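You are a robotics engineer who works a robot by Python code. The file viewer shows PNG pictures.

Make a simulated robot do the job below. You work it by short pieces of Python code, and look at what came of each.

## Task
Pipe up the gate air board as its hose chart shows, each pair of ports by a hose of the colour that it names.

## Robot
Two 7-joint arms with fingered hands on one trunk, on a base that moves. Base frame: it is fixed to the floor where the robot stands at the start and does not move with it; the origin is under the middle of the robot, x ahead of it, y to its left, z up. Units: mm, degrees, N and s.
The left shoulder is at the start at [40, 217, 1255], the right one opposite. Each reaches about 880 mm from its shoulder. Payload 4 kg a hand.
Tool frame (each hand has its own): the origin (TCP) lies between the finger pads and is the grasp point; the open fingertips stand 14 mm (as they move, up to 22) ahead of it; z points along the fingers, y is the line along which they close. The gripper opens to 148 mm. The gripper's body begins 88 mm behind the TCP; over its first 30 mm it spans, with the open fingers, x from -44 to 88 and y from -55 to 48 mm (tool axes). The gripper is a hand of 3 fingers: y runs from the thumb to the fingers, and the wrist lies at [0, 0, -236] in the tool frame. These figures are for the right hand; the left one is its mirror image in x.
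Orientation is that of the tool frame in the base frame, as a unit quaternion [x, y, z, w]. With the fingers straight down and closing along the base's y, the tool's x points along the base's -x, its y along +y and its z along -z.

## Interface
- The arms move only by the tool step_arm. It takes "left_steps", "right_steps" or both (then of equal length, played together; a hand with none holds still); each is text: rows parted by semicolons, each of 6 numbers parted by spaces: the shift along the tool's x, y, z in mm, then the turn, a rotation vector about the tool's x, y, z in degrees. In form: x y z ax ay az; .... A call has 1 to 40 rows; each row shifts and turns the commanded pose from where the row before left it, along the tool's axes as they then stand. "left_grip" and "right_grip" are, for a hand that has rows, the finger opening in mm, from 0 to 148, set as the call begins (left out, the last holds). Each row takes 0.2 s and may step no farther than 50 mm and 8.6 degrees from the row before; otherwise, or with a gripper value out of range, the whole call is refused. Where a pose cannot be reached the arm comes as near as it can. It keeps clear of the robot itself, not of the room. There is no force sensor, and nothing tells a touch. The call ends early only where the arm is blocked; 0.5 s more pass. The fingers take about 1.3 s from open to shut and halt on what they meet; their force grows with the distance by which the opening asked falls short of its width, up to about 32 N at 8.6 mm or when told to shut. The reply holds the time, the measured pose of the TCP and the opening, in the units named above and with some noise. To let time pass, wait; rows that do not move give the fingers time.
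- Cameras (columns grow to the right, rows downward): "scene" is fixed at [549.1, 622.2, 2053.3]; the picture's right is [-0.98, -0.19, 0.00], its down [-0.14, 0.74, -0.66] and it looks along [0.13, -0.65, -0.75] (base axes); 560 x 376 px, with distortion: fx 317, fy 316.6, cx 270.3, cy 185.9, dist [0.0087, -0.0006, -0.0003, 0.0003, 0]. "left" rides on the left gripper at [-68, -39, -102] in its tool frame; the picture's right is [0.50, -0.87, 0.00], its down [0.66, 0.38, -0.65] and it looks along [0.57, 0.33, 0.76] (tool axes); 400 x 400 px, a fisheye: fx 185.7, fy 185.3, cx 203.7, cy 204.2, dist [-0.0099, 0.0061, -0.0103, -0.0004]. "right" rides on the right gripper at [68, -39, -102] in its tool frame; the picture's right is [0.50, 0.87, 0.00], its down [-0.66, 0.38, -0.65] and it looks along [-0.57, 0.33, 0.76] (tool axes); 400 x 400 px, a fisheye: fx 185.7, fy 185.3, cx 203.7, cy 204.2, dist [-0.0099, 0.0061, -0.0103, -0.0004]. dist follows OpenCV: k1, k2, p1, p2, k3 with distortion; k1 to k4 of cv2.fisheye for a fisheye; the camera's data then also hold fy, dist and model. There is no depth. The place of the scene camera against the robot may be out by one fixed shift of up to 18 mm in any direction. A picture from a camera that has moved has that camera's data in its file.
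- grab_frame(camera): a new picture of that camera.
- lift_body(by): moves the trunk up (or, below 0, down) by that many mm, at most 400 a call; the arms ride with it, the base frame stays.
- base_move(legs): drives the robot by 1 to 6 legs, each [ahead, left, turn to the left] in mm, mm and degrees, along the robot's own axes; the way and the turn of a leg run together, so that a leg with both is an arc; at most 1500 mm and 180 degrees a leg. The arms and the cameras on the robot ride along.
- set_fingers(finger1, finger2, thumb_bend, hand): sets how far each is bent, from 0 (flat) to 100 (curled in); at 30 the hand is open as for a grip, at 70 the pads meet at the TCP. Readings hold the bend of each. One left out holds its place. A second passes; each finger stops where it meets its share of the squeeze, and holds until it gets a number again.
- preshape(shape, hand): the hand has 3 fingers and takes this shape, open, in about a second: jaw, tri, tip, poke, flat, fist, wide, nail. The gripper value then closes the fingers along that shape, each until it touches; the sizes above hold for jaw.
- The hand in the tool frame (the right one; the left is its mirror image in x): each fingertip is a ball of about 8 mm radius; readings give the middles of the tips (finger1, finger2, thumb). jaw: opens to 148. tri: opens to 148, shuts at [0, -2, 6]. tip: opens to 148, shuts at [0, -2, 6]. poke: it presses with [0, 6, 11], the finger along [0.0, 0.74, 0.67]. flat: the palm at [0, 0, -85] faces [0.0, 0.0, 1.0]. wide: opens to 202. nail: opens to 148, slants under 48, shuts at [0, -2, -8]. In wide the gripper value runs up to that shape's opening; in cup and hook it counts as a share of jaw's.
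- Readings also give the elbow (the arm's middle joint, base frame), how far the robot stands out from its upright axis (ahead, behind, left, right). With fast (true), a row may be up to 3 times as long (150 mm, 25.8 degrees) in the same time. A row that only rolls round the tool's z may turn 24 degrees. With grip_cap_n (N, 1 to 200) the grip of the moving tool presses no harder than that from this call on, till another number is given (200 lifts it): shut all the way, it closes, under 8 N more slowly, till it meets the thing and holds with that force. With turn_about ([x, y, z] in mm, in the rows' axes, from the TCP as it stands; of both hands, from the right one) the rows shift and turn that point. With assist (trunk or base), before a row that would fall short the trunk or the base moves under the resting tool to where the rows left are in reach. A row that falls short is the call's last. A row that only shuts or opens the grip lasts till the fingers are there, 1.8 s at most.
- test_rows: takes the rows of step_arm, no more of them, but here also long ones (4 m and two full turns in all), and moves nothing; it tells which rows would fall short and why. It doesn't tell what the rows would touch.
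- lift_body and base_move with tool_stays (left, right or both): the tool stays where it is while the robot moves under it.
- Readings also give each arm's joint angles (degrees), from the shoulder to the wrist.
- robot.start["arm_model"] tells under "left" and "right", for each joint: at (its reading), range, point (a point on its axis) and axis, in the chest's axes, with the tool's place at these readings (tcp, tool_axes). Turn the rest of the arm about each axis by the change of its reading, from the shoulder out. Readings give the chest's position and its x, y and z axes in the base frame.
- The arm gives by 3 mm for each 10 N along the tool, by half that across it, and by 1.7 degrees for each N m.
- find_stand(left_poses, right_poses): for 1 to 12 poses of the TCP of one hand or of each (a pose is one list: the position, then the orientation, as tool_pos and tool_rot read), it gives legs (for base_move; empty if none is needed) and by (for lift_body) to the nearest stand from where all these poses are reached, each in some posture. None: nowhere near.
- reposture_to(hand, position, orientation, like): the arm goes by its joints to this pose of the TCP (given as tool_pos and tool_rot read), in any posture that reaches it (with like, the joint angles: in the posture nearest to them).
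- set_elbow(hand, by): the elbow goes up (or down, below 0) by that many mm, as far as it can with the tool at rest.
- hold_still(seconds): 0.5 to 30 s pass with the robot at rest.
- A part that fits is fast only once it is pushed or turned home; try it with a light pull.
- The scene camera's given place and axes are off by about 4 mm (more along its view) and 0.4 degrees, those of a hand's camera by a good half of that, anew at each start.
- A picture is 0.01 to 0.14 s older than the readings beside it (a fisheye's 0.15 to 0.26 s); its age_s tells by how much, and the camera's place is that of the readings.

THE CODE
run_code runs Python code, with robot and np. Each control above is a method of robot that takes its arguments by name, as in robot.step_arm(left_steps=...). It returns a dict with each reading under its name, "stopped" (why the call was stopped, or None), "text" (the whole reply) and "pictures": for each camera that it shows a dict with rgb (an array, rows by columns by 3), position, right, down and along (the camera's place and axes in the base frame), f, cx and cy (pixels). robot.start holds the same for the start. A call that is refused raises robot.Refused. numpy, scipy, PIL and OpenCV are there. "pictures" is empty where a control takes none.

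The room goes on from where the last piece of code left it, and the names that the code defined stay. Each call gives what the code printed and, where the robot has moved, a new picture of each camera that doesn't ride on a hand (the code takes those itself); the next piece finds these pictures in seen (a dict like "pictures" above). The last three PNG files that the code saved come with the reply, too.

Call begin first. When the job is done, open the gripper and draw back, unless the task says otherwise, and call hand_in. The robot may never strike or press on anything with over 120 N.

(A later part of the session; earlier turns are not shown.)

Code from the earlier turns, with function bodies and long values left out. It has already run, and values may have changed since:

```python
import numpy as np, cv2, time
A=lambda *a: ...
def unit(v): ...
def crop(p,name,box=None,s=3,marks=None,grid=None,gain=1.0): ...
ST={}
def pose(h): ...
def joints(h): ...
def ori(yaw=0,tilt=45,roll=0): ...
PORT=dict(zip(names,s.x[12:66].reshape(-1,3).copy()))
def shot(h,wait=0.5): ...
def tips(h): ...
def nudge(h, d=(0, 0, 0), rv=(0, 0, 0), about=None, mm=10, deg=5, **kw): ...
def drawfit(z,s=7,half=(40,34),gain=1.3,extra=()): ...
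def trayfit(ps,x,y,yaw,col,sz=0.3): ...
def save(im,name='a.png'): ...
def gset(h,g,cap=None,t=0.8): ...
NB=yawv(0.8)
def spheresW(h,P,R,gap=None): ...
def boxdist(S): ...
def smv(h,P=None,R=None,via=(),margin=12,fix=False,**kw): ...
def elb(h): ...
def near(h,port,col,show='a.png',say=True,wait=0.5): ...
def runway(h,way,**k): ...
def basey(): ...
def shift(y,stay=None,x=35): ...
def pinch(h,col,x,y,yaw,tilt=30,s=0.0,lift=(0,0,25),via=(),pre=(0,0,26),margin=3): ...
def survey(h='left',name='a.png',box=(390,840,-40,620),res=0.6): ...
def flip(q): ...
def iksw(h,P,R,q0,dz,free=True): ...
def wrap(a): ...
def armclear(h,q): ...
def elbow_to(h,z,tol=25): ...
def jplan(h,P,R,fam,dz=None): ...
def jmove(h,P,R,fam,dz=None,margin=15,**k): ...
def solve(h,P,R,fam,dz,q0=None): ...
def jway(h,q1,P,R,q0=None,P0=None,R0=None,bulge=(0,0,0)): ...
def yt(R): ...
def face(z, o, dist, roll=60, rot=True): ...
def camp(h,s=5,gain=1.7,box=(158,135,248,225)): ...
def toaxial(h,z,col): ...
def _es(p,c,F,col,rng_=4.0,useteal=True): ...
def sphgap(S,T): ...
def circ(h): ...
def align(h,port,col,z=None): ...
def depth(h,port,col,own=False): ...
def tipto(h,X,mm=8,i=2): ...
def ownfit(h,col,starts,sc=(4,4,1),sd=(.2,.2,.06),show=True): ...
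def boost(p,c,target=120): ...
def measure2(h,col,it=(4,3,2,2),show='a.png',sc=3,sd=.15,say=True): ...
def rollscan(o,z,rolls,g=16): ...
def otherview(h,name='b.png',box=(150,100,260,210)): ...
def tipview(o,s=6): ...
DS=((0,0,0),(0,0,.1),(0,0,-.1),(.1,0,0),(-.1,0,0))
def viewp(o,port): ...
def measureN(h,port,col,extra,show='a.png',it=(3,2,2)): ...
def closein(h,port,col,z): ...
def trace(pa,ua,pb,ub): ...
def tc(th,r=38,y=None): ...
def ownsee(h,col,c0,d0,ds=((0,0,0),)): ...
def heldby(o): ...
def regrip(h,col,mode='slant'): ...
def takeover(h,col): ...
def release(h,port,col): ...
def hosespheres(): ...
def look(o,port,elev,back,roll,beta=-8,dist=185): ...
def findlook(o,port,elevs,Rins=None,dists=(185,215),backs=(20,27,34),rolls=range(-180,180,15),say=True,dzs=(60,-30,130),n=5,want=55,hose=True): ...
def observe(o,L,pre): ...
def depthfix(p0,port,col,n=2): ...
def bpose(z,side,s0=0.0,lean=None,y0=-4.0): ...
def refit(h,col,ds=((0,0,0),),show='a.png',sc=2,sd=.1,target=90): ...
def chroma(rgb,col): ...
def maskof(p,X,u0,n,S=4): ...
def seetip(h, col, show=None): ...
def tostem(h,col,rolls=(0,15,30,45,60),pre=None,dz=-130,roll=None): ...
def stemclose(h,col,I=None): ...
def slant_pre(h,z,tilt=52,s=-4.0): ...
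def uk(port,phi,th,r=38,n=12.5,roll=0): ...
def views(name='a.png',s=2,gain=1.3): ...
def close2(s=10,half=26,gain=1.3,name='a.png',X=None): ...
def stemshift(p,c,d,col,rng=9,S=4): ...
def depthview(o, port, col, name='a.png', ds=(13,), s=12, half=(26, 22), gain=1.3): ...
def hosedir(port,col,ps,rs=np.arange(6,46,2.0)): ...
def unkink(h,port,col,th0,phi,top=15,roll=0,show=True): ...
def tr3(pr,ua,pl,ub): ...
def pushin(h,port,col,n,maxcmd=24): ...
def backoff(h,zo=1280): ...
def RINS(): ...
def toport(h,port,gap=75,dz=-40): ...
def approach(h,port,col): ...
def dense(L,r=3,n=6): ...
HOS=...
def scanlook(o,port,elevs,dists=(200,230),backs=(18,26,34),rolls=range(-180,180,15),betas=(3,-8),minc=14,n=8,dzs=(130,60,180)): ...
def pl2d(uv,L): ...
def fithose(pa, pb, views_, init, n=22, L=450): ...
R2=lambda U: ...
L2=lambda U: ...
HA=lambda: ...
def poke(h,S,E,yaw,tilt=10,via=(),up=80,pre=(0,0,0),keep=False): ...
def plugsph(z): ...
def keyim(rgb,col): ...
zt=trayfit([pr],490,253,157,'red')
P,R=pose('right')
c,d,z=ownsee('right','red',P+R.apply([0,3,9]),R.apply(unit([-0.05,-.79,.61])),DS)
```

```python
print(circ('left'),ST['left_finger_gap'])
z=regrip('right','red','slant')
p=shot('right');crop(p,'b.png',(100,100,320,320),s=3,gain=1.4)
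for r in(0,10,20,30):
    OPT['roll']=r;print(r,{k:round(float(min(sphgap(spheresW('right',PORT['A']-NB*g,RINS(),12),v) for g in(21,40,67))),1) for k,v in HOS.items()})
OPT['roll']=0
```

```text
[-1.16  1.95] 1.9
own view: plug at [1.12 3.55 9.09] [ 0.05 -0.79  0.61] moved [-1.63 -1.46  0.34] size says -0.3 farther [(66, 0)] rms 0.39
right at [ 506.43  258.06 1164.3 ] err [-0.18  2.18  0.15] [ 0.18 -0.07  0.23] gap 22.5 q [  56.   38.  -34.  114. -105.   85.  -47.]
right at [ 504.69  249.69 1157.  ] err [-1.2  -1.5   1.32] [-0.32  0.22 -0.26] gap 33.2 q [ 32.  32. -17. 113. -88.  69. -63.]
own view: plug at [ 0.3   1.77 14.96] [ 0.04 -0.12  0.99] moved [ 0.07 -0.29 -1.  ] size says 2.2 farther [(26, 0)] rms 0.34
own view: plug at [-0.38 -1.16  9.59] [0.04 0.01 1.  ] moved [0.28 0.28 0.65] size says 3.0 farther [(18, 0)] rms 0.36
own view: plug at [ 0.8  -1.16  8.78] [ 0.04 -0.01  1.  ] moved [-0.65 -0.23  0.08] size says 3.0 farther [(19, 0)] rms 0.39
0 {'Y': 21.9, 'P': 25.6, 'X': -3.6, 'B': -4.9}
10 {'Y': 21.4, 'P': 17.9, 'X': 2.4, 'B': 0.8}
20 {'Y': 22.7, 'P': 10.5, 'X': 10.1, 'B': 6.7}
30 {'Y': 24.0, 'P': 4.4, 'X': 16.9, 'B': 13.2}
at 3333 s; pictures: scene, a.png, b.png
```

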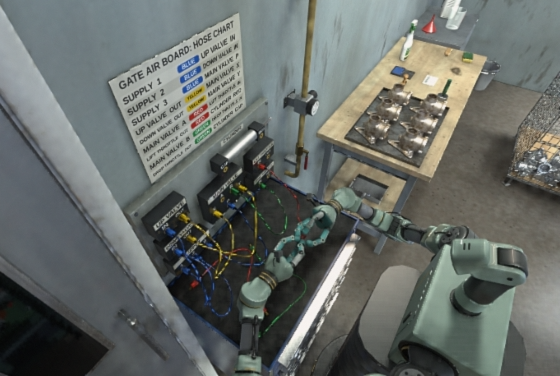

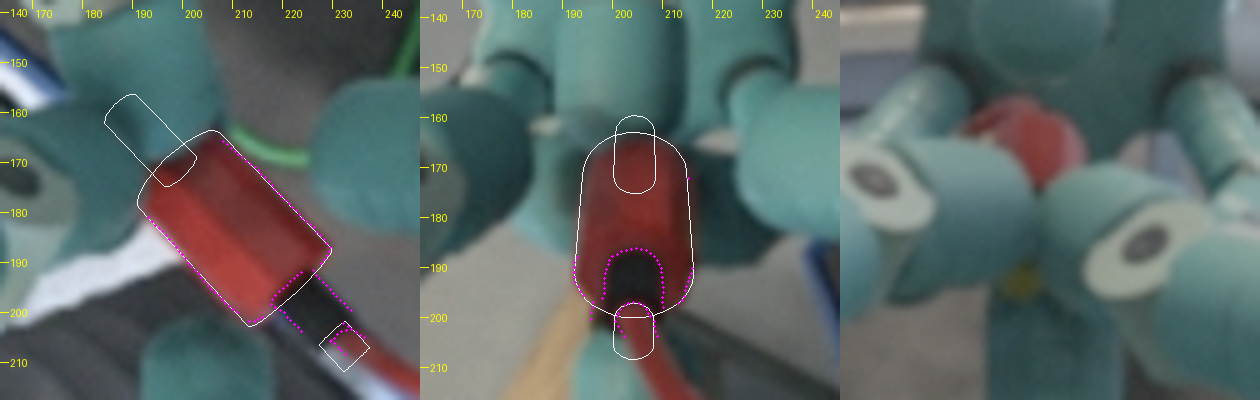

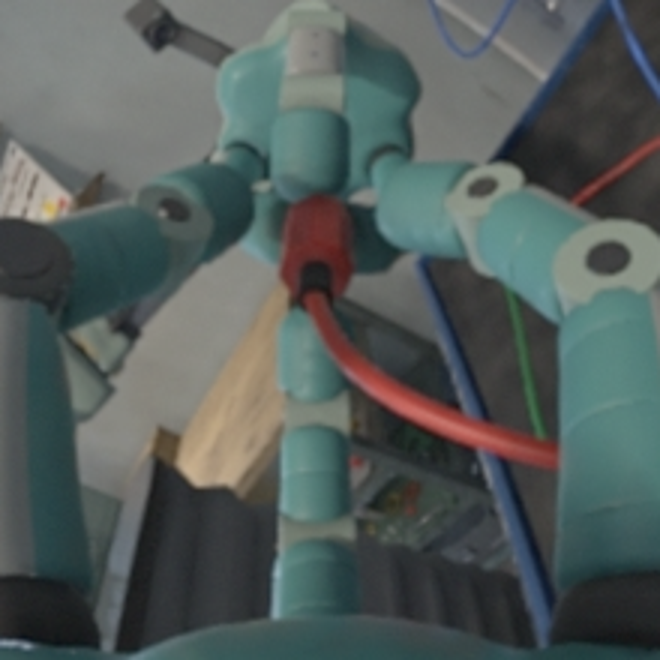

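```python
import inspect
import glob,os,re
fs=sorted(glob.glob('lib*.py'),key=os.path.getmtime);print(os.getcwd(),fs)
def src(name):
    for f in fs[::-1]:
        t=open(f).read()
        m=list(re.finditer(r'^def '+name+r'\(.*?(?=^\S|\Z)',t,re.S|re.M))
        if m: return '#'+f+'\n'+m[-1].group(0)
    return '# none '+name
for n in ['takeover','toport','observe','findlook','RINS','regrip']:
    print(src(n))
```

```text
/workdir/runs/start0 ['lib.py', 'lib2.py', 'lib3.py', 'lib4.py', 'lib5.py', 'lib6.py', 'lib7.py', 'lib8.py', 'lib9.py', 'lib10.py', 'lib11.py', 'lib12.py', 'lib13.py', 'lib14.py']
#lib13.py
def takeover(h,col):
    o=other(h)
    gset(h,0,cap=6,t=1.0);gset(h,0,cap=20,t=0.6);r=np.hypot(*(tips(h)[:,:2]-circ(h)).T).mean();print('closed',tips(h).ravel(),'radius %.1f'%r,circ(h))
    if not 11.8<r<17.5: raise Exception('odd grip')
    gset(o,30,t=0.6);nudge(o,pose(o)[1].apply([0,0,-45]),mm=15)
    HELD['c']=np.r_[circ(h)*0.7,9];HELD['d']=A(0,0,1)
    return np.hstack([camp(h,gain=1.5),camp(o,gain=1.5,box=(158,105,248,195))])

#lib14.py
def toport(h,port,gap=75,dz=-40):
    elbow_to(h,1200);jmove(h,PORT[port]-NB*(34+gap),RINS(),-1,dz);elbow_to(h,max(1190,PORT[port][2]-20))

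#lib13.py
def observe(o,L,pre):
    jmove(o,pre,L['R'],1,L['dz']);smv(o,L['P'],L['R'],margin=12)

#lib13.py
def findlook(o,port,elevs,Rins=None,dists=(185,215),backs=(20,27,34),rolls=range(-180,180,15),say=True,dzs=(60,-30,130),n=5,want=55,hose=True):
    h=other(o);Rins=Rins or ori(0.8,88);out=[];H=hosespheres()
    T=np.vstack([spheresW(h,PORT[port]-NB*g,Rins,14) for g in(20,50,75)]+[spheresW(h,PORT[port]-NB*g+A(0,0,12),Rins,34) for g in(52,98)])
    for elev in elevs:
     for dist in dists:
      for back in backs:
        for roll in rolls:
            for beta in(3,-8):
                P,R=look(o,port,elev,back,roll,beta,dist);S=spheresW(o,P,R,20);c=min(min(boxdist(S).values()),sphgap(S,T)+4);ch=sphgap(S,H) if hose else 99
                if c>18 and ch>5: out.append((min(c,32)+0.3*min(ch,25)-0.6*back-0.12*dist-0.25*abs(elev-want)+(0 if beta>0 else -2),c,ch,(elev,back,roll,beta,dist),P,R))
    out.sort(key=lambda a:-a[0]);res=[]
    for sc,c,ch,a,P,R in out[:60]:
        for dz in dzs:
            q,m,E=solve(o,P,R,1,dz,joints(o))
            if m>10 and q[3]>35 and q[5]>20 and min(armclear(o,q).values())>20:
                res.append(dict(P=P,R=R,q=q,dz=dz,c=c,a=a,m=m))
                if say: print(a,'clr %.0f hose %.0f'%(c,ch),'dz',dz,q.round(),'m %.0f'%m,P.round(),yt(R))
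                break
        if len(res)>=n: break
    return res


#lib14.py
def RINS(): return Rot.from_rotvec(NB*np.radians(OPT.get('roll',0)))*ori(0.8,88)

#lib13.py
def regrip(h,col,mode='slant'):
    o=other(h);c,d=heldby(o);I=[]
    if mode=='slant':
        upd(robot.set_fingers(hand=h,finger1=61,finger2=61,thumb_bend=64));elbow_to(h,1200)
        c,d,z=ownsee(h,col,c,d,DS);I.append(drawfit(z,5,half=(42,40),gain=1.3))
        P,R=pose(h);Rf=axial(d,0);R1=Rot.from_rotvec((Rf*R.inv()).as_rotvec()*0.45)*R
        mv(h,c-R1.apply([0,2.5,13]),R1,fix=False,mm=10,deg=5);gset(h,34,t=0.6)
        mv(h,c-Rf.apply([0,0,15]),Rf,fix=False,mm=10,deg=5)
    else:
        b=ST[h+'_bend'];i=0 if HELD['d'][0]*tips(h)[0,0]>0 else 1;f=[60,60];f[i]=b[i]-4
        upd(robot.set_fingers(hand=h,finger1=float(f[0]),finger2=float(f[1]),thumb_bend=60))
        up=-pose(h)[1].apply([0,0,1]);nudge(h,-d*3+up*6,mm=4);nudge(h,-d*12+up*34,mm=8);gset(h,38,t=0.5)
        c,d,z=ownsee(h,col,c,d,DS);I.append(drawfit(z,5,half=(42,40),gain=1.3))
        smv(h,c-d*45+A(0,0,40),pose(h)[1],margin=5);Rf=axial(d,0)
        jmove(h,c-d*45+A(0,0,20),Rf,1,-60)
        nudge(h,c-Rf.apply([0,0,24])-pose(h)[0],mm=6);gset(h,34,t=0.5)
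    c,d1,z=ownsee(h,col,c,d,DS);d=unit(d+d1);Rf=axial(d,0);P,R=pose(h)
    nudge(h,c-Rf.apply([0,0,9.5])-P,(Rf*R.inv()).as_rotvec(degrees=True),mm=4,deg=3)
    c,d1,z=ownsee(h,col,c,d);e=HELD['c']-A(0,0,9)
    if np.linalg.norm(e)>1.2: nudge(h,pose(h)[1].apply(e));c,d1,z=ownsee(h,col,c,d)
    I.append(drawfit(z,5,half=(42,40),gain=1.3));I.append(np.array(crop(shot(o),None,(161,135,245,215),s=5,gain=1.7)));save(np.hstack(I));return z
at 3333 s; pictures: none, as the robot has not moved
```

```python
OPT['roll']=22
print(pose('left')[0],pose('right')[0])
save(takeover('right','red'))
P,R=pose('left');smv('left',P+A(-15,70,130),R)
nudge('right',(0,0,50))
print(pose('left')[0],pose('right')[0],tips('right').ravel())
```

```text
[ 507.74  292.92 1155.6 ] [ 504.88  257.61 1154.3 ]
closed [ 12.    6.9   5.9 -10.    6.    6.2   0.6 -11.7   5.2] radius 12.4 [1.24 0.7 ]
left at [ 493.38  408.69 1286.3 ] err [-1.17  1.43  1.2 ] [ 0.11 -0.01 -0.  ] gap 29.5 q [  78.   56.  -66.  105.  -31.   57. -145.]
[ 492.18  407.95 1287.1 ] [ 506.43  258.06 1204.  ] [ 12.    6.9   5.9 -10.    6.    6.2   0.6 -11.7   5.2]
at 3344 s; pictures: scene, a.png
```

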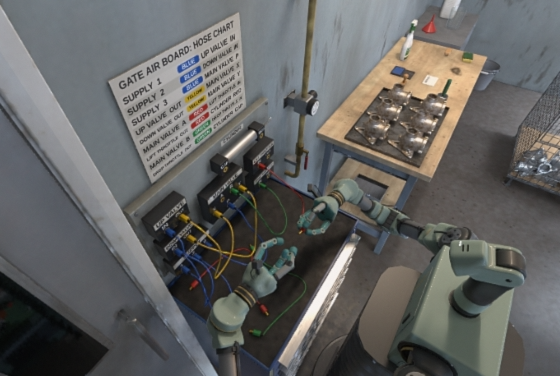

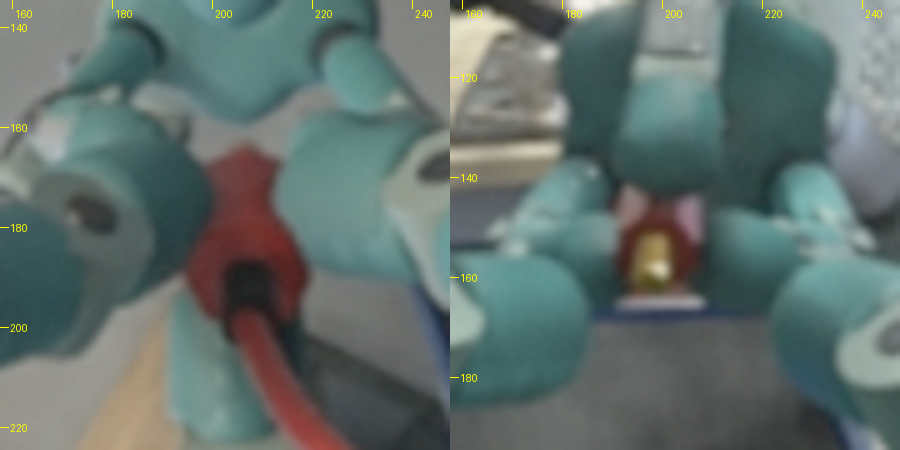

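```python
for n in ['shift','jmove','smv','approach','closein','pushin','release','backoff','depthview','elbow_to']:
    print(src(n))
```

```text
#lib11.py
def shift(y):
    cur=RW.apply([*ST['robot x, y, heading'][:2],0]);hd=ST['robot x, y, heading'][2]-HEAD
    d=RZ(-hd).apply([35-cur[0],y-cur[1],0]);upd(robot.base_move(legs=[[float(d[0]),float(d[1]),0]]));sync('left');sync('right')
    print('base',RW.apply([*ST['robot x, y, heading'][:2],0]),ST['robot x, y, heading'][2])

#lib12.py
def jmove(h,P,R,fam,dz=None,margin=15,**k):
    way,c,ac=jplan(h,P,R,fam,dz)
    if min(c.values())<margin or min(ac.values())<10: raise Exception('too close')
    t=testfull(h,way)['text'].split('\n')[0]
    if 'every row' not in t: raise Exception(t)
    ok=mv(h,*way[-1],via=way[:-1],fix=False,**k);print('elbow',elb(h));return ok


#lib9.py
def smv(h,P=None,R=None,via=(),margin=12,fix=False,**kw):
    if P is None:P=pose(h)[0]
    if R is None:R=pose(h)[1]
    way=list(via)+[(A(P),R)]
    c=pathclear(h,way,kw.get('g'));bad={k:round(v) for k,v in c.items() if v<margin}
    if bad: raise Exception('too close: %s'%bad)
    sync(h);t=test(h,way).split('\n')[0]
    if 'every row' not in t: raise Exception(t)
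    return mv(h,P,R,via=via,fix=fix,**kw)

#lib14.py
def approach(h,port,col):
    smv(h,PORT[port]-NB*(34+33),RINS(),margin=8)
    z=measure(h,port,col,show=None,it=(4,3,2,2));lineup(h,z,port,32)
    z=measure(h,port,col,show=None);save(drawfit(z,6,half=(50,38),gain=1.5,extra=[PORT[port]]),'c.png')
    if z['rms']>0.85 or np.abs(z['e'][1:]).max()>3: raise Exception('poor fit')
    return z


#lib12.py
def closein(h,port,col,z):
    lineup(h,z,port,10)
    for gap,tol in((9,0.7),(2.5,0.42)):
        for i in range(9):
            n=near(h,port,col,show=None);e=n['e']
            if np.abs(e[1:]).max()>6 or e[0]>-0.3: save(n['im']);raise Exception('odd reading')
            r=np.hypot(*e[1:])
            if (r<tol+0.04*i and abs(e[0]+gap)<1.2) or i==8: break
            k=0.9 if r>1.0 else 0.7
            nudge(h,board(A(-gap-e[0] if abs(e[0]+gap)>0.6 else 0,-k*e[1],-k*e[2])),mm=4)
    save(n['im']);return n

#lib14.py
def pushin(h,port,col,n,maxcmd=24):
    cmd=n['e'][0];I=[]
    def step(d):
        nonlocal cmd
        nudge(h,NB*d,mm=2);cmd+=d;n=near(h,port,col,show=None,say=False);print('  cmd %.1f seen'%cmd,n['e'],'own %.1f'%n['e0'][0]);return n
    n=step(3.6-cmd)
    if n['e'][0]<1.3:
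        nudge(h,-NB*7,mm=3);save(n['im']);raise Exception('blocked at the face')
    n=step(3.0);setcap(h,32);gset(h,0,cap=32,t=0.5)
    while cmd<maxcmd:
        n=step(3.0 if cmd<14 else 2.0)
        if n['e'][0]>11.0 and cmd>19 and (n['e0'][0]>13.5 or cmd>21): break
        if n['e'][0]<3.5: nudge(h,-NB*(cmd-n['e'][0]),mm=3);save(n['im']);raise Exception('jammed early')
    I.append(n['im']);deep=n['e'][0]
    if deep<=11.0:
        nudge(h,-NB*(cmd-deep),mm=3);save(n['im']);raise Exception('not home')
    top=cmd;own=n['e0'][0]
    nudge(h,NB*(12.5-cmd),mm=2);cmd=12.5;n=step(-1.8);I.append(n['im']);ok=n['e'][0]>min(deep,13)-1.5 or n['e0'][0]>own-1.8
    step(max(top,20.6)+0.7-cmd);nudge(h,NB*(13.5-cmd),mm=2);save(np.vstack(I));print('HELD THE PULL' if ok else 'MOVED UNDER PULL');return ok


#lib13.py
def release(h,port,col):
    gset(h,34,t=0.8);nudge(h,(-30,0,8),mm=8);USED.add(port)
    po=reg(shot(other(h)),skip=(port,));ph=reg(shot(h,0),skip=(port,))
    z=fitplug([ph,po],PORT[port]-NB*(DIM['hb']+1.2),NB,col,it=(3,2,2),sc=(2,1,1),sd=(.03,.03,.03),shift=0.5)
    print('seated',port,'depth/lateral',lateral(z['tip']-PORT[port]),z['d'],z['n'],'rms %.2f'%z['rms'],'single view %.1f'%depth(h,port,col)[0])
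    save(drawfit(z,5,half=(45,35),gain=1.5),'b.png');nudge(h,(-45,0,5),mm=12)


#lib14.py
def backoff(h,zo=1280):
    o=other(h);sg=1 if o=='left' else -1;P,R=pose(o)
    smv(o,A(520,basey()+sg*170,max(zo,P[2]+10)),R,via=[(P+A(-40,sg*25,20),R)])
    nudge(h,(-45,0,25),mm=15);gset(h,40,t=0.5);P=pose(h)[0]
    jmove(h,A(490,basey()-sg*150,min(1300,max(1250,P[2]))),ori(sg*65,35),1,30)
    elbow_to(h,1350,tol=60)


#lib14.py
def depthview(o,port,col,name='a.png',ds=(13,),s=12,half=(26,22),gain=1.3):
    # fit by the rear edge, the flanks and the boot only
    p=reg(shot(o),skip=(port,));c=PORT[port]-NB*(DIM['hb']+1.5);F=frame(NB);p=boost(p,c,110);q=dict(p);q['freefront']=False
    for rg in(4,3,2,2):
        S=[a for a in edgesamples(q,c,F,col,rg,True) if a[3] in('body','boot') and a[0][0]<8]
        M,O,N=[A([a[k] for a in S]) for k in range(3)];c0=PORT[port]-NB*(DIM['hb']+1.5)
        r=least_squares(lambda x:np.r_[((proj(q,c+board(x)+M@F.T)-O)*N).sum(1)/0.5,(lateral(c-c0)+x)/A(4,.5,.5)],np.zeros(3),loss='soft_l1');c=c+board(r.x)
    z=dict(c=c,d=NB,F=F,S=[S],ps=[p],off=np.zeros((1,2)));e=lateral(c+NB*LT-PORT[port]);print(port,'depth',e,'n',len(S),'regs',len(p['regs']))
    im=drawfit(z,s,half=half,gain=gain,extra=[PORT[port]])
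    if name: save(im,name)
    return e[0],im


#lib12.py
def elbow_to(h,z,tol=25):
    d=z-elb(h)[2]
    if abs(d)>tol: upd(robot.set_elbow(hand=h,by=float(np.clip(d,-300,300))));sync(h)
at 3344 s; pictures: none, as the robot has not moved
```

```python
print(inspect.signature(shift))
print(basey())
shift(410,stay='right')
print(pose('left')[0],pose('right')[0],joints('right').round(),elb('right'),elb('left'))
```

```text
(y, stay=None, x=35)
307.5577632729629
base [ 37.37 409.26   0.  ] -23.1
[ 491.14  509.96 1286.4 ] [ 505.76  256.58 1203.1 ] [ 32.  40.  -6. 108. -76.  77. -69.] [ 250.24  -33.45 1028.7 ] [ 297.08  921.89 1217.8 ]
at 3347 s; pictures: scene
```

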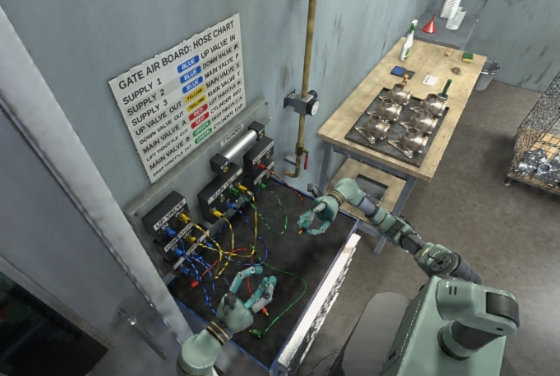

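```python
toport('right','A')
print(pose('right')[0],joints('right').round())
Ls=scanlook('left','A',(55,65,75))
```

```text
q [  66.   67.  -71.  108.  -17.   50. -107.] -> [  83.   28.  -83.  119.   32. -108.  -39.] box [ 516.  262. 1205.] [ 677.  335. 1231.] hand clr {} arm clr {}
right at [ 679.71  338.57 1233.5 ] err [2.34 3.14 2.39] [-0.04 -0.04 -0.22] gap 11.0 q [  73.   26.  -70.  119.   29. -108.  -52.]
elbow [ 405.99   66.29 1158.9 ]
[ 679.64  337.99 1233.2 ] [  83.   28.  -83.  119.   33. -109.  -40.]
292 clear poses
(75, 18, 75, 3, 200) clr 31 dz 130 [ 110.    6.  -76.   48. -123.  108. -102.] m 29 [ 697.  414. 1290.] [-39.  26.  73.]
(65, 18, 60, -8, 200) clr 39 dz 130 [ 110.    9.  -79.   49. -117.  112. -105.] m 32 [ 682.  442. 1279.] [-52.  22.  60.]
(75, 18, 75, -8, 200) clr 41 dz 180 [ 121.   -2. -110.   32.  -92.  110. -114.] m 21 [ 682.  432. 1297.] [-30.  16.  82.]
(55, 18, -60, 3, 230) clr 44 dz 130 [ 108.   -0.  -57.   42. -129.  107.   13.] m 23 [ 687.  347. 1351.] [-55.  37. -57.]
(55, 18, -45, 3, 230) clr 35 dz 130 [ 109.    6.  -68.   54. -117.   99.    9.] m 29 [ 674.  355. 1340.] [-55.  38. -41.]
(55, 18, 15, 3, 230) clr 32 dz 130 [111.  22. -85.  74. -95.  78. -41.] m 45 [ 662.  412. 1296.] [-56.  41.  17.]
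(55, 18, 30, 3, 230) clr 40 dz 130 [112.  23. -88.  73. -91.  76. -59.] m 46 [ 671.  428. 1288.] [-57.  41.  32.]
(65, 18, 30, 3, 230) clr 35 dz 130 [ 110.   14.  -76.   65. -113.   98.  -56.] m 37 [ 665.  406. 1306.] [-49.  33.  32.]
at 3355 s; pictures: scene
```

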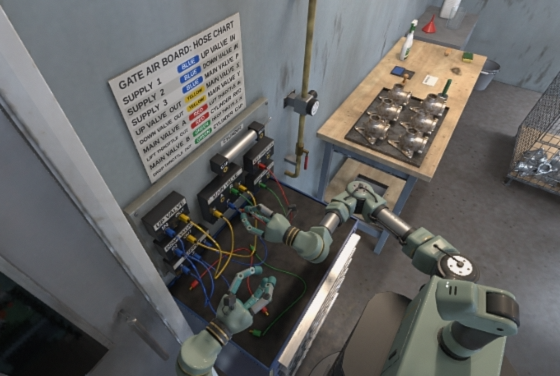

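```python
Ls=scanlook('left','A',(58,65),dists=(200,215),backs=(18,24),rolls=(30,38,45),n=6)
```

```text
31 clear poses
(58, 18, 38, 3, 215) clr 31 dz 130 [112.  21. -89.  69. -92.  78. -67.] m 44 [ 680.  422. 1279.] [-56.  39.  39.]
(58, 18, 45, 3, 215) clr 35 dz 130 [112.  21. -90.  68. -90.  78. -76.] m 44 [ 685.  429. 1277.] [-56.  39.  46.]
(65, 18, 45, 3, 215) clr 31 dz 130 [ 111.   15.  -82.   64. -106.   92.  -72.] m 38 [ 679.  416. 1289.] [-50.  33.  46.]
(58, 18, 45, -8, 200) clr 31 dz 130 [111.  16. -87.  58. -98.  97. -87.] m 39 [ 673.  439. 1267.] [-62.  29.  41.]
(58, 18, 38, -8, 200) clr 28 dz 130 [111.  16. -86.  59. -98.  96. -79.] m 39 [ 666.  431. 1269.] [-64.  29.  33.]
(58, 18, 30, -8, 215) clr 34 dz 130 [ 111.   16.  -82.   61. -101.  100.  -71.] m 39 [ 654.  429. 1285.] [-66.  30.  23.]
at 3355 s; pictures: none, as the robot has not moved
```

```python
L=Ls[0]
gset('left',19)
observe('left',L,A(600,L['P'][1]+50,L['P'][2]+25))
z=approach('right','A','red')
```

```text
q [  78.   56.  -66.  106.  -31.   56. -146.] -> [113.  34. -82.  91. -98.  84. -58.] box [ 504.  472. 1288.] [ 600.  506. 1304.] hand clr {} arm clr {}
left at [ 599.51  471.7  1305.7 ] err [-0.49 -0.79  1.58] [ 0.08 -0.24  0.07] gap 19.8 q [ 130.   33. -108.   92.  -74.   65.  -58.]
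elbow [ 330.14  803.41 1451.3 ]
left at [ 680.96  421.64 1278.  ] err [ 1.44 -0.85 -1.12] [0.15 0.05 0.14] gap 19.8 q [ 121.   20. -106.   70.  -73.   67.  -68.]
right at [ 719.4   336.93 1230.9 ] err [ 0.03  0.91 -0.21] [-0.02  0.02  0.46] gap 11.0 q [ 86.  28. -86. 111.  29. -98. -42.]
tip-port [-32.96  -0.22  -0.34] d [ 1.    0.06 -0.01] [(19, 4), (16, 25)] rms 0.61 ring 72 72 held tip [ 1.14  0.61 33.44] [-0.03 -0.01  1.  ] px [206.32 164.92]
tip-port [-32.94   0.1   -1.11] d [ 1.    0.01 -0.01] [(18, 5), (17, 24)] rms 0.67 ring 72 72 held tip [ 1.47  0.75 33.2 ] [-0.02 -0.01  1.  ] px [206.67 164.84]
at 3366 s; pictures: scene, c.png
```

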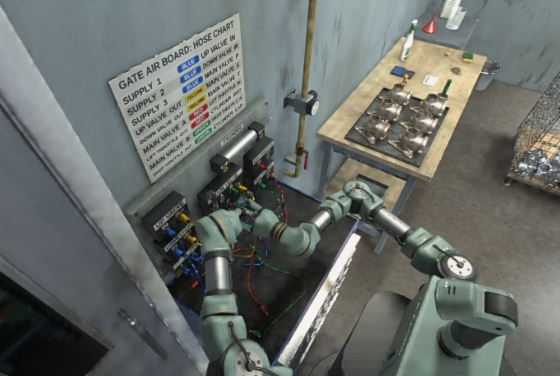

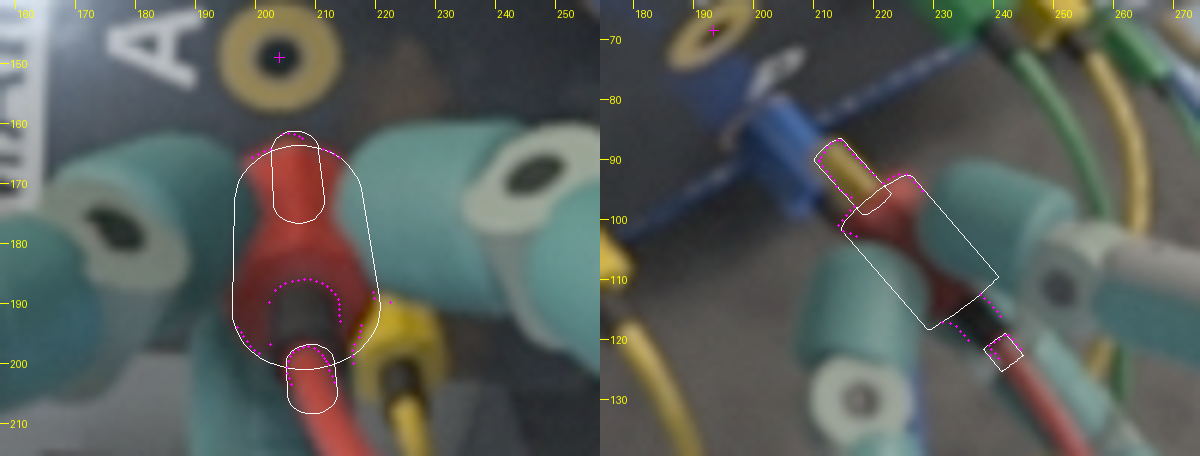

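```python
n=closein('right','A','red',z)
```

```text
near [-9.69  2.95 -1.33] own [-10.39   2.27  -1.02] ringn 51 72 [(13, 22)] miss [0.4, 0.3] tcp [-43.1    4.19   0.39]
near [-10.68   0.29  -0.81] own [-10.82  -0.01  -0.62] ringn 43 72 [(13, 22)] miss [0.3, 0.2] tcp [-44.46   2.     1.09]
near [-9.95 -0.33 -0.33] own [-9.9  -0.56 -0.14] ringn 41 72 [(13, 22)] miss [0.3, 0.2] tcp [-43.73   2.31   2.29]
near [-9.83 -0.33 -0.51] own [-9.92 -0.65 -0.29] ringn 41 72 [(15, 22)] miss [0.4, 0.3] tcp [-43.73   2.31   2.19]
near [-0.27  0.03 -0.21] own [-0.47 -0.03 -0.22] ringn 36 56 [(13, 4)] miss [0.0, 0.0] tcp [-34.32   1.55   2.29]
Traceback (most recent call last):
  File "code351", line 1, in <module>
    n=closein('right','A','red',z)
Exception: odd reading
at 3372 s; pictures: scene, a.png
```

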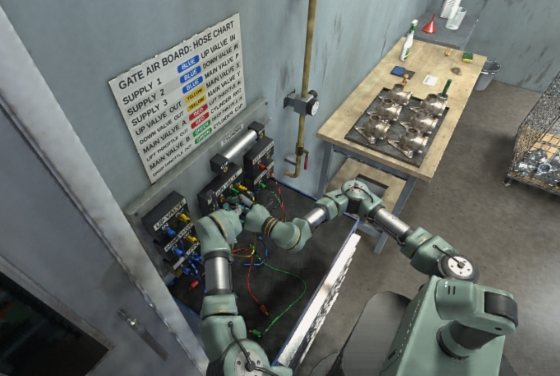

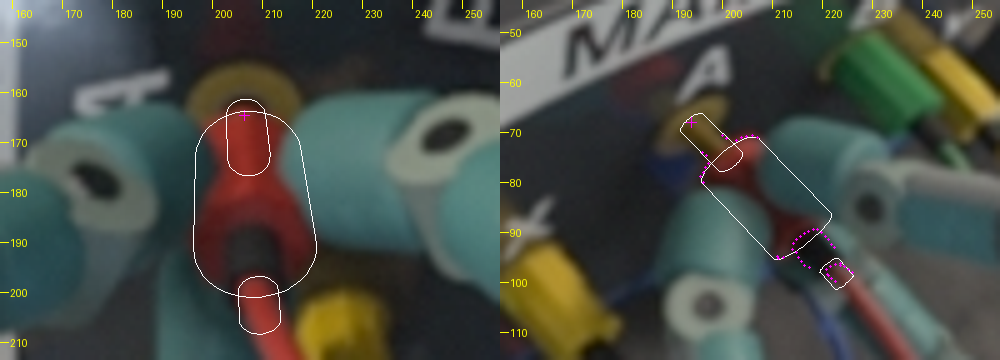

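```python
n=near('right','A','red',show=None)
if np.hypot(*n['e'][1:])<0.6:
    ok=pushin('right','A','red',n)
else: save(n['im'])
```

```text
near [-0.44 -0.42 -0.33] own [-0.3  -0.38 -0.31] ringn 29 55 [(13, 4)] miss [0.1, 0.0] tcp [-34.37   1.42   2.29]
  cmd 3.6 seen [ 1.48 -1.03 -0.27] own 1.6
  cmd 6.6 seen [ 3.1  -0.95  0.01] own 3.2
  cmd 9.6 seen [ 6.58 -0.96 -0.01] own 6.5
  cmd 12.6 seen [ 7.86 -0.89 -0.02] own 8.2
  cmd 15.6 seen [ 9.02 -0.83  0.14] own 9.0
  cmd 17.6 seen [12.31 -1.4   1.  ] own 13.2
  cmd 19.6 seen [12.78 -1.11  0.46] own 13.1
  cmd 21.6 seen [13.02 -1.23  0.56] own 13.5
  cmd 10.7 seen [11.69 -1.56 -0.6 ] own 12.2
  cmd 22.3 seen [14.26 -0.81  0.46] own 13.6
HELD THE PULL
at 3389 s; pictures: scene, a.png
```

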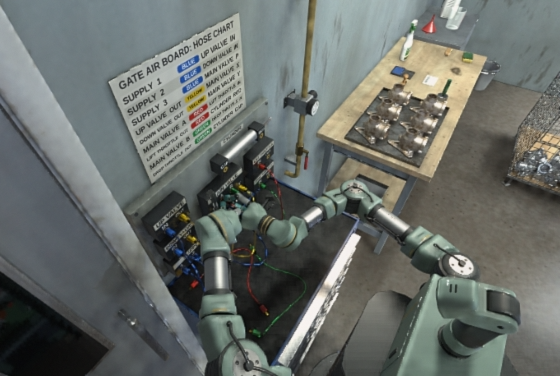

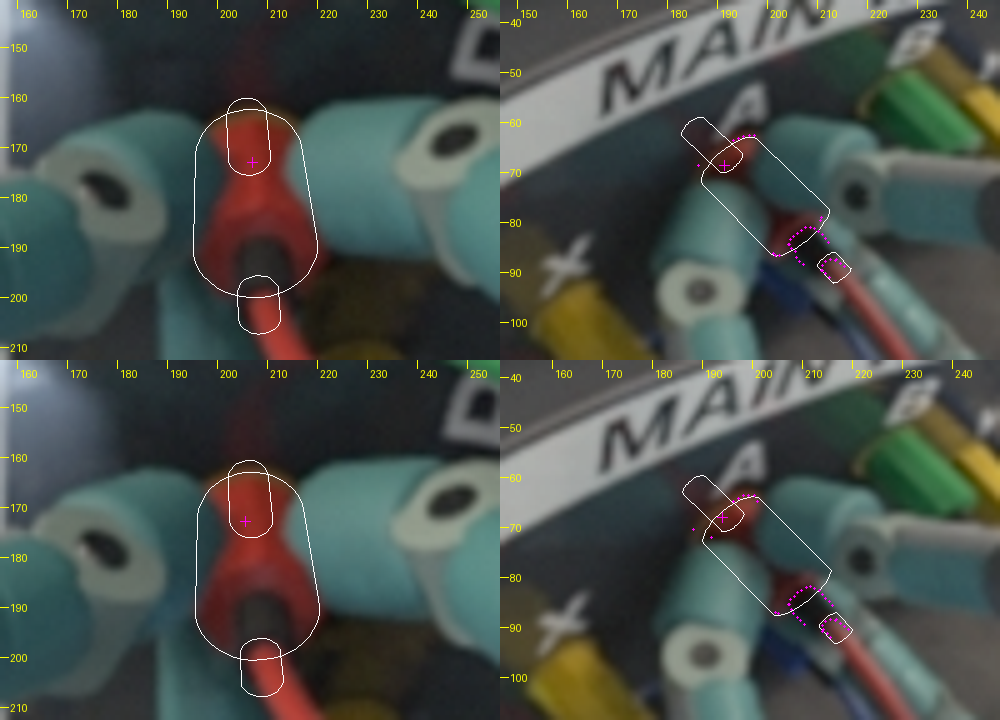

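```python
release('right','A','red')
d1,im1=depthview('left','A','red',name=None);d2,im2=depthview('left','B','green',name=None)
save(np.hstack([im1,im2]))
save(np.hstack([camp('left',gain=1.3),camp('right',gain=1.3)]),'c.png')
```

```text
seated A depth/lateral [11.47 -0.13  0.73] [1.   0.02 0.02] [(51, 0), (55, 0)] rms 0.40 single view 13.6
A depth [13.61 -0.93  0.23] n 51 regs 0
B depth [13.51 -0.29  0.99] n 32 regs 0
at 3396 s; pictures: scene, b.png, a.png, c.png
```

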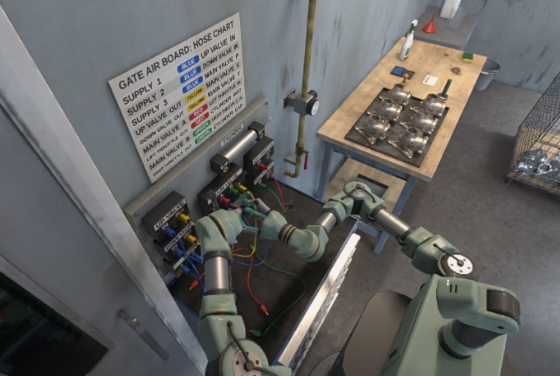

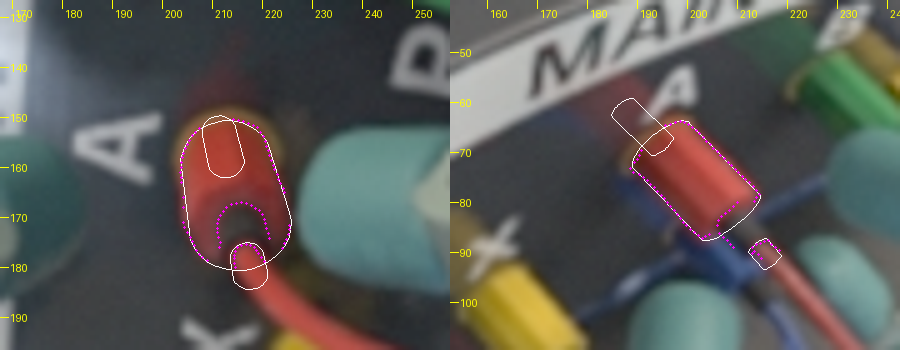

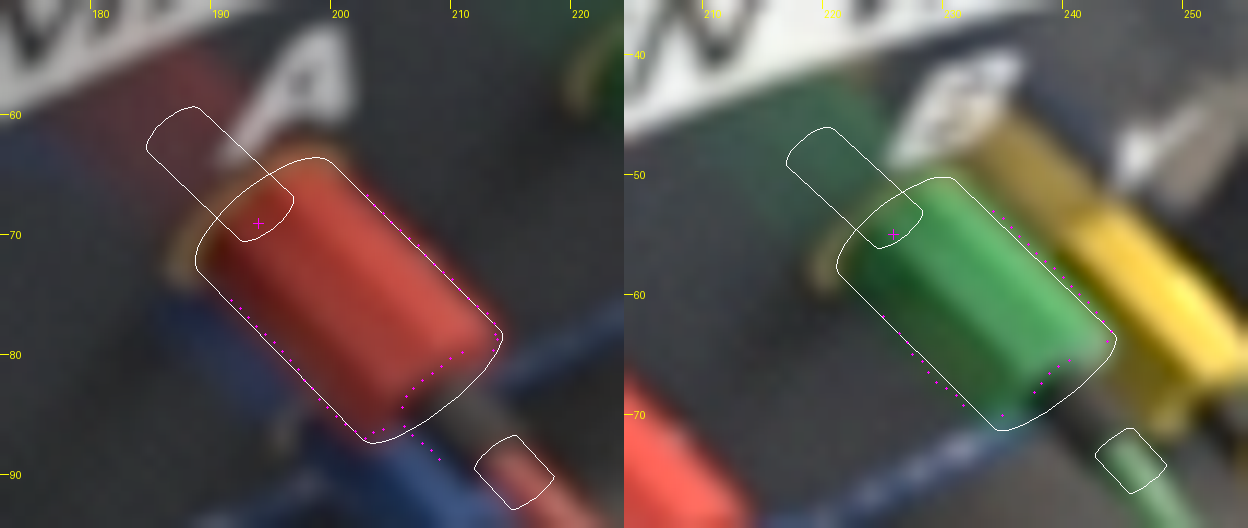

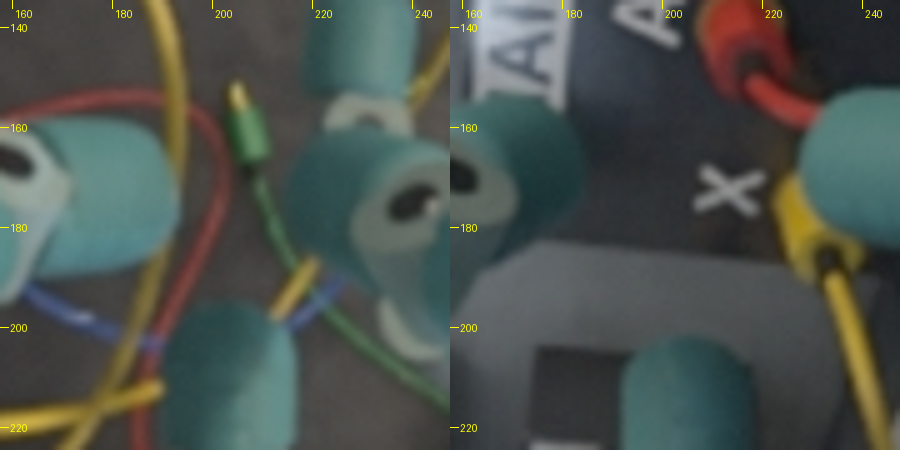

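```python
OPT['roll']=0
backoff('right')
for n in ['survey','views','orthoZ','fithose','HA','trayfit']:
    print(src(n))
```

```text
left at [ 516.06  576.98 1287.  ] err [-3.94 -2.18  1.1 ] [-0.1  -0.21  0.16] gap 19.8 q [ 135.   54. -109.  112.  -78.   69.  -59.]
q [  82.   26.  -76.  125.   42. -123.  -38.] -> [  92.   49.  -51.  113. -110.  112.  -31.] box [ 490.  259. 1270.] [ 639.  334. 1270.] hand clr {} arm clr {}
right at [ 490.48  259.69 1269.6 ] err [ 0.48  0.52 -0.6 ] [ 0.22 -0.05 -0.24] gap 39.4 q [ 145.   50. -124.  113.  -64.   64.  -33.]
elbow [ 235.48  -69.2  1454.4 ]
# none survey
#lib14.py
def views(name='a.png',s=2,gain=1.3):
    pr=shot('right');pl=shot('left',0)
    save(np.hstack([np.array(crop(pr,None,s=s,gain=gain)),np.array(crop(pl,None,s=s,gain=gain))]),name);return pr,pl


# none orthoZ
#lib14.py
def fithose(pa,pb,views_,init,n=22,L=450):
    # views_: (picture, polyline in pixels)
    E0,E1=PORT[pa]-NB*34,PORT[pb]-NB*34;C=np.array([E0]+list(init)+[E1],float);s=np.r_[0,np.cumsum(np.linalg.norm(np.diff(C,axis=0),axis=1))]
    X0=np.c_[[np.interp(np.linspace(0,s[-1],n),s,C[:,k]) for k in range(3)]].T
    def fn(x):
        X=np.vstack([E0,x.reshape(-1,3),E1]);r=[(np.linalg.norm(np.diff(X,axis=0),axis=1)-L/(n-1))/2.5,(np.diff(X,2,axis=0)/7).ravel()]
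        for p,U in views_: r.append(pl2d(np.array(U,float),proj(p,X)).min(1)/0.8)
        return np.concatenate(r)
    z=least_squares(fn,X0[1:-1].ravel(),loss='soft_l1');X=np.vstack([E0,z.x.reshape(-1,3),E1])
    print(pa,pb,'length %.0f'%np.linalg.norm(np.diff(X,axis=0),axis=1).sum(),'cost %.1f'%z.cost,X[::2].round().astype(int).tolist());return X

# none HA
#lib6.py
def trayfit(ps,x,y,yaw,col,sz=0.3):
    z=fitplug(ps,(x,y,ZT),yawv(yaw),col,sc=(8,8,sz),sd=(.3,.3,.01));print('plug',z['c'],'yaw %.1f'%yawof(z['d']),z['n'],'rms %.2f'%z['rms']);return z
at 3409 s; pictures: scene
```

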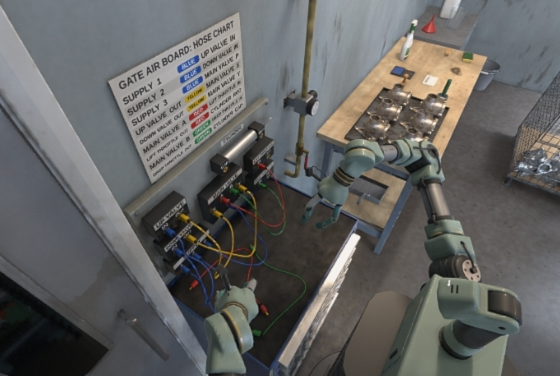

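```python
pr,pl=views()
print(src('pinch'));print(src('slant_pre'));print(src('tostem'));print(src('poke'))
```

```text
#lib14.py
    if z['rms']>1.2 or z['n'][0][0]<15: save(I[0]);raise Exception('poor fit')
    gset(h,28,t=0.6)
    fine(h,P+A(0,0,17),R,tol=1.5,it=2,say=False);nudge(h,P+A(0,0,7)-avgpose(h,1)[0],mm=5);fine(h,P+A(0,0,7),R,tol=1.0,it=2,say=False)
    gset(h,21,t=1.0)
    nudge(h,P+A(0,0,-1.5)-avgpose(h,2)[0],mm=3);print('down',avgpose(h,2)[0]-P,tips(h).ravel());I.append(cam1(h))
    if pose(h)[0][2]-P[2]>3.5: nudge(h,(0,0,25),mm=6);save(np.hstack(I));raise Exception('descent blocked')
    gset(h,0,cap=6,t=1);print('closed',tips(h).ravel(),ST[h+'_bend'])
    th=ST[h+'_bend'][2]-(2 if tilt<45 else 0)
    upd(robot.set_fingers(hand=h,finger1=80,finger2=80,**({'thumb_bend':float(th)} if tilt<45 else {})));setcap(h,14);upd(robot.set_fingers(hand=h,finger1=80,finger2=80))
    P,R=pose(h);HELD['c']=R.inv().apply(z['c']-P);HELD['d']=R.inv().apply(z['d']);HELD['R']=R;HELD['z']=P[2]
    nudge(h,lift,mm=5);I.append(cam1(h));print('held',tips(h).ravel(),HELD['c'],HELD['d']);save(np.hstack(I));return z


#lib7.py
#lib13.py
#lib14.py
    t=test(h,[(S+pre+A(0,0,40)-R.apply(tp),R)]).split('\n')[0]
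    if 'every row' not in t: raise Exception(t)
    mv(h,S+pre+A(0,0,40)-R.apply(tp),R,fix=False)
    tipto(h,S+pre+A(0,0,18));settle();tipto(h,S+pre+A(0,0,18));settle()
at 3410 s; pictures: scene, a.png
```

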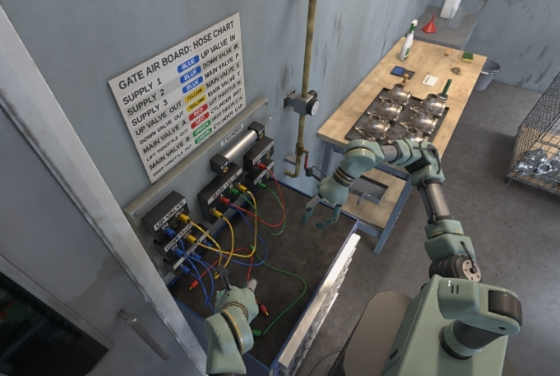

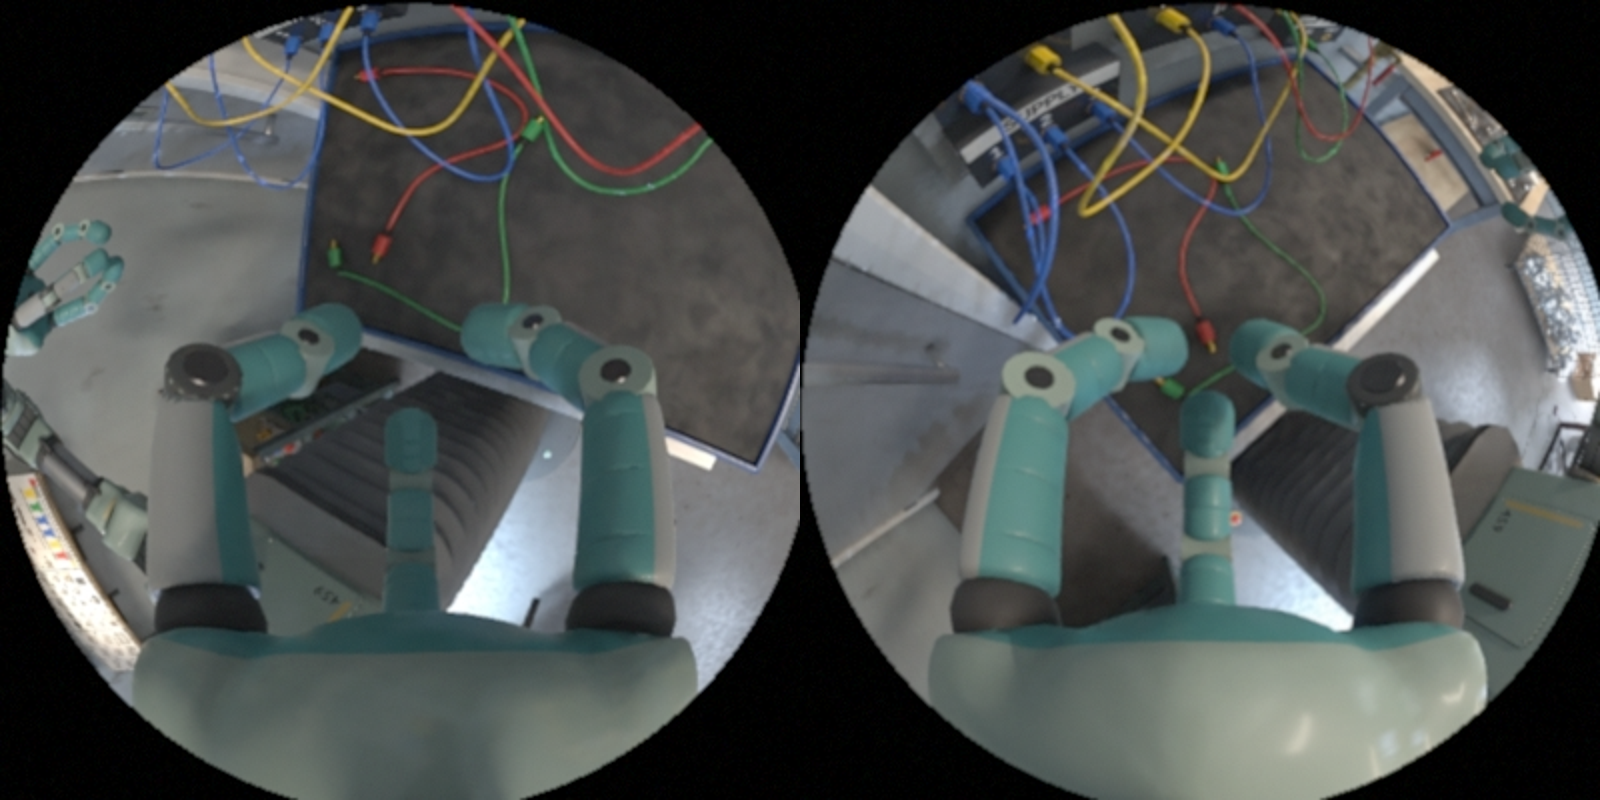

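```python
UR=np.array([(455,8),(500,55),(545,110),(580,152),(620,172),(660,158),(700,127)])/2
UL=(np.array([(1240,8),(1275,45),(1298,100),(1315,130),(1335,138),(1360,115),(1372,70),(1370,38)])-A(800,0))/2
HOS['A']=fithose('A','LI',[(pr,UR),(pl,UL)],[(690,330,1200),(620,240,1120),(690,130,1180)])
OPT['red']=False;OPT['nohose']=True
zg=trayfit([pr,pl],494,557,18.6,'green')
for sb in (0,-10):
  for tilt in (40,48):
    OPT['sbias']=sb;P,R=slant_pre('left',zg,tilt,-3.5)
    for dz in (-130,-30):
        q,m,E=solve('left',P,R,1,dz,joints('left'));S=spheresW('left',P,R,44)
        print(sb,tilt,dz,yt(R),q.round(),'m %.0f'%m,np.round(E),{k:round(v) for k,v in armclear('left',q).items() if v<40},'hose %.0f'%sphgap(S,HA()),{k:round(v) for k,v in boxdist(S).items() if v<25})
OPT['sbias']=0
```

```text
A LI length 458 cost 5.1 [[752, 336, 1231], [717, 321, 1211], [689, 306, 1181], [671, 288, 1146], [651, 268, 1112], [627, 240, 1091], [621, 204, 1107], [640, 177, 1135], [666, 156, 1164], [697, 138, 1189], [735, 126, 1208]]
plug [493.03 557.17 968.47] yaw 22.7 [(18, 7), (15, 10)] rms 0.47
Traceback (most recent call last):
  File "code356", line 11, in <module>
    print(sb,tilt,dz,yt(R),q.round(),'m %.0f'%m,np.round(E),{k:round(v) for k,v in armclear('left',q).items() if v<40},'hose %.0f'%sphgap(S,HA()),{k:round(v) for k,v in boxdist(S).items() if v<25})
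                           ^^^^^^^
AttributeError: 'NoneType' object has no attribute 'round'
at 3410 s; pictures: none, as the robot has not moved
```

```python
print(src('solve'));print(src('armclear'));print(src('jplan'))
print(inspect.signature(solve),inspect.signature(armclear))
```

```text
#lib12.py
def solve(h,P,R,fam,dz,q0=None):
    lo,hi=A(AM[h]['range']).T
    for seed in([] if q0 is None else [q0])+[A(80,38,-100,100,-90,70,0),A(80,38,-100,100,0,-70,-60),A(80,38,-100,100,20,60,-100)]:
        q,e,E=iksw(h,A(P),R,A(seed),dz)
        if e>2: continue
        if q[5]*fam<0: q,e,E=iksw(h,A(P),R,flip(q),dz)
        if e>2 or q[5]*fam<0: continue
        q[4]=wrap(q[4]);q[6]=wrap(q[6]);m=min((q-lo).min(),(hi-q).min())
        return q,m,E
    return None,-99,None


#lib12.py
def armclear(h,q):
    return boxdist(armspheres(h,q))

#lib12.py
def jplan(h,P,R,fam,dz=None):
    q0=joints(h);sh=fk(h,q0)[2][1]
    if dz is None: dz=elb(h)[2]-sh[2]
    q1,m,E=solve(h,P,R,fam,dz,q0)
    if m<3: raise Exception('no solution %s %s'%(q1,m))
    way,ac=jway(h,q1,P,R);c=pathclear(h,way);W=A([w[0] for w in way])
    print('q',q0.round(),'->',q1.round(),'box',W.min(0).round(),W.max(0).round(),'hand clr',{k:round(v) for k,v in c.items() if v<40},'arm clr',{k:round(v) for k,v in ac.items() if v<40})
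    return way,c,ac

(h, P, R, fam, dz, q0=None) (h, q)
at 3410 s; pictures: none, as the robot has not moved
```

```python
by=basey()
for yb in (300,410,500,560):
 for sb,tilt in ((0,40),(-10,40),(-10,47),(-10,33)):
    OPT['sbias']=sb;P,R=slant_pre('left',zg,tilt,-3.5);out=[]
    for fam in(1,-1):
      for dz in (-130,-30,60):
        q,m,E=solve('left',P-A(0,yb-by,0),R,fam,dz,joints('left'))
        if q is not None and m>0: out.append((fam,dz,q.round().astype(int).tolist(),round(m)))
    print(yb,sb,tilt,yt(R),sorted(out,key=lambda a:-a[-1])[:2])
OPT['sbias']=0
print({k:v for k,v in ST.items() if 'chest' in k or 'trunk' in k or 'body' in k})
```

```text
300 0 40 [23. 40. -0.] [(1, -130, [59, 48, -76, 139, 155, 141, 45], 5), (-1, -130, [59, 48, -76, 139, 84, -141, -26], 5)]
300 -10 40 [13. 40.  0.] [(-1, -130, [56, 53, -72, 141, 73, -126, -47], 3), (-1, -30, [85, 52, -109, 141, 66, -109, -37], 3)]
300 -10 47 [13. 47.  0.] []
300 -10 33 [13. 33. -0.] [(-1, -130, [56, 52, -66, 137, 84, -126, -51], 7), (-1, -30, [84, 54, -103, 137, 75, -105, -46], 7)]
410 0 40 [23. 40. -0.] [(-1, -30, [87, 25, -109, 133, 94, -133, 2], 11), (-1, 60, [103, 17, -128, 133, 85, -109, 2], 11)]
410 -10 40 [13. 40.  0.] [(1, -130, [66, 32, -86, 137, 150, 148, 44], 7), (-1, -130, [66, 32, -86, 137, 91, -148, -15], 7)]
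410 -10 47 [13. 47.  0.] [(1, -130, [67, 30, -93, 139, 135, 155, 42], 5), (-1, -130, [67, 30, -93, 139, 88, -155, -6], 5)]
410 -10 33 [13. 33. -0.] [(-1, -130, [65, 33, -79, 134, 97, -144, -23], 10), (-1, -30, [86, 32, -104, 134, 86, -118, -24], 10)]
500 0 40 [23. 40. -0.] [(-1, -30, [87, 10, -107, 123, 102, -137, 9], 21), (-1, 60, [102, 2, -123, 123, 94, -109, 5], 21)]
500 -10 40 [13. 40.  0.] [(-1, -30, [87, 13, -108, 128, 92, -130, -4], 16), (-1, 60, [102, 6, -124, 128, 85, -106, -3], 16)]
500 -10 47 [13. 47.  0.] [(-1, -30, [87, 10, -113, 129, 92, -138, 8], 15), (-1, 60, [102, 0, -129, 129, 84, -113, 9], 15)]
500 -10 33 [13. 33. -0.] [(-1, -30, [86, 16, -103, 125, 94, -123, -14], 19), (-1, 60, [102, 10, -120, 125, 87, -99, -14], 19)]
560 0 40 [23. 40. -0.] [(-1, -30, [87, 0, -106, 114, 105, -137, 9], 23), (-1, 60, [102, -7, -121, 114, 98, -108, 3], 16)]
560 -10 40 [13. 40.  0.] [(-1, -30, [87, 3, -107, 120, 96, -130, -3], 24), (-1, 60, [102, -3, -122, 120, 90, -105, -4], 20)]
560 -10 47 [13. 47.  0.] [(-1, -30, [87, 0, -112, 121, 96, -138, 8], 23), (-1, 60, [103, -8, -126, 121, 89, -111, 6], 15)]
560 -10 33 [13. 33. -0.] [(-1, -30, [86, 6, -102, 117, 97, -124, -12], 27), (-1, 60, [102, 1, -118, 117, 92, -98, -14], 24)]
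{'trunk travel left (down, up)': [-427.0, 79.0], 'chest position': [202.4, 363.2, 1256.3], 'chest axes': [[0.9196, -0.3928, -0.0038], [0.3928, 0.9196, 0.0], [0.0035, -0.0015, 1.0]]}
at 3410 s; pictures: none, as the robot has not moved
```

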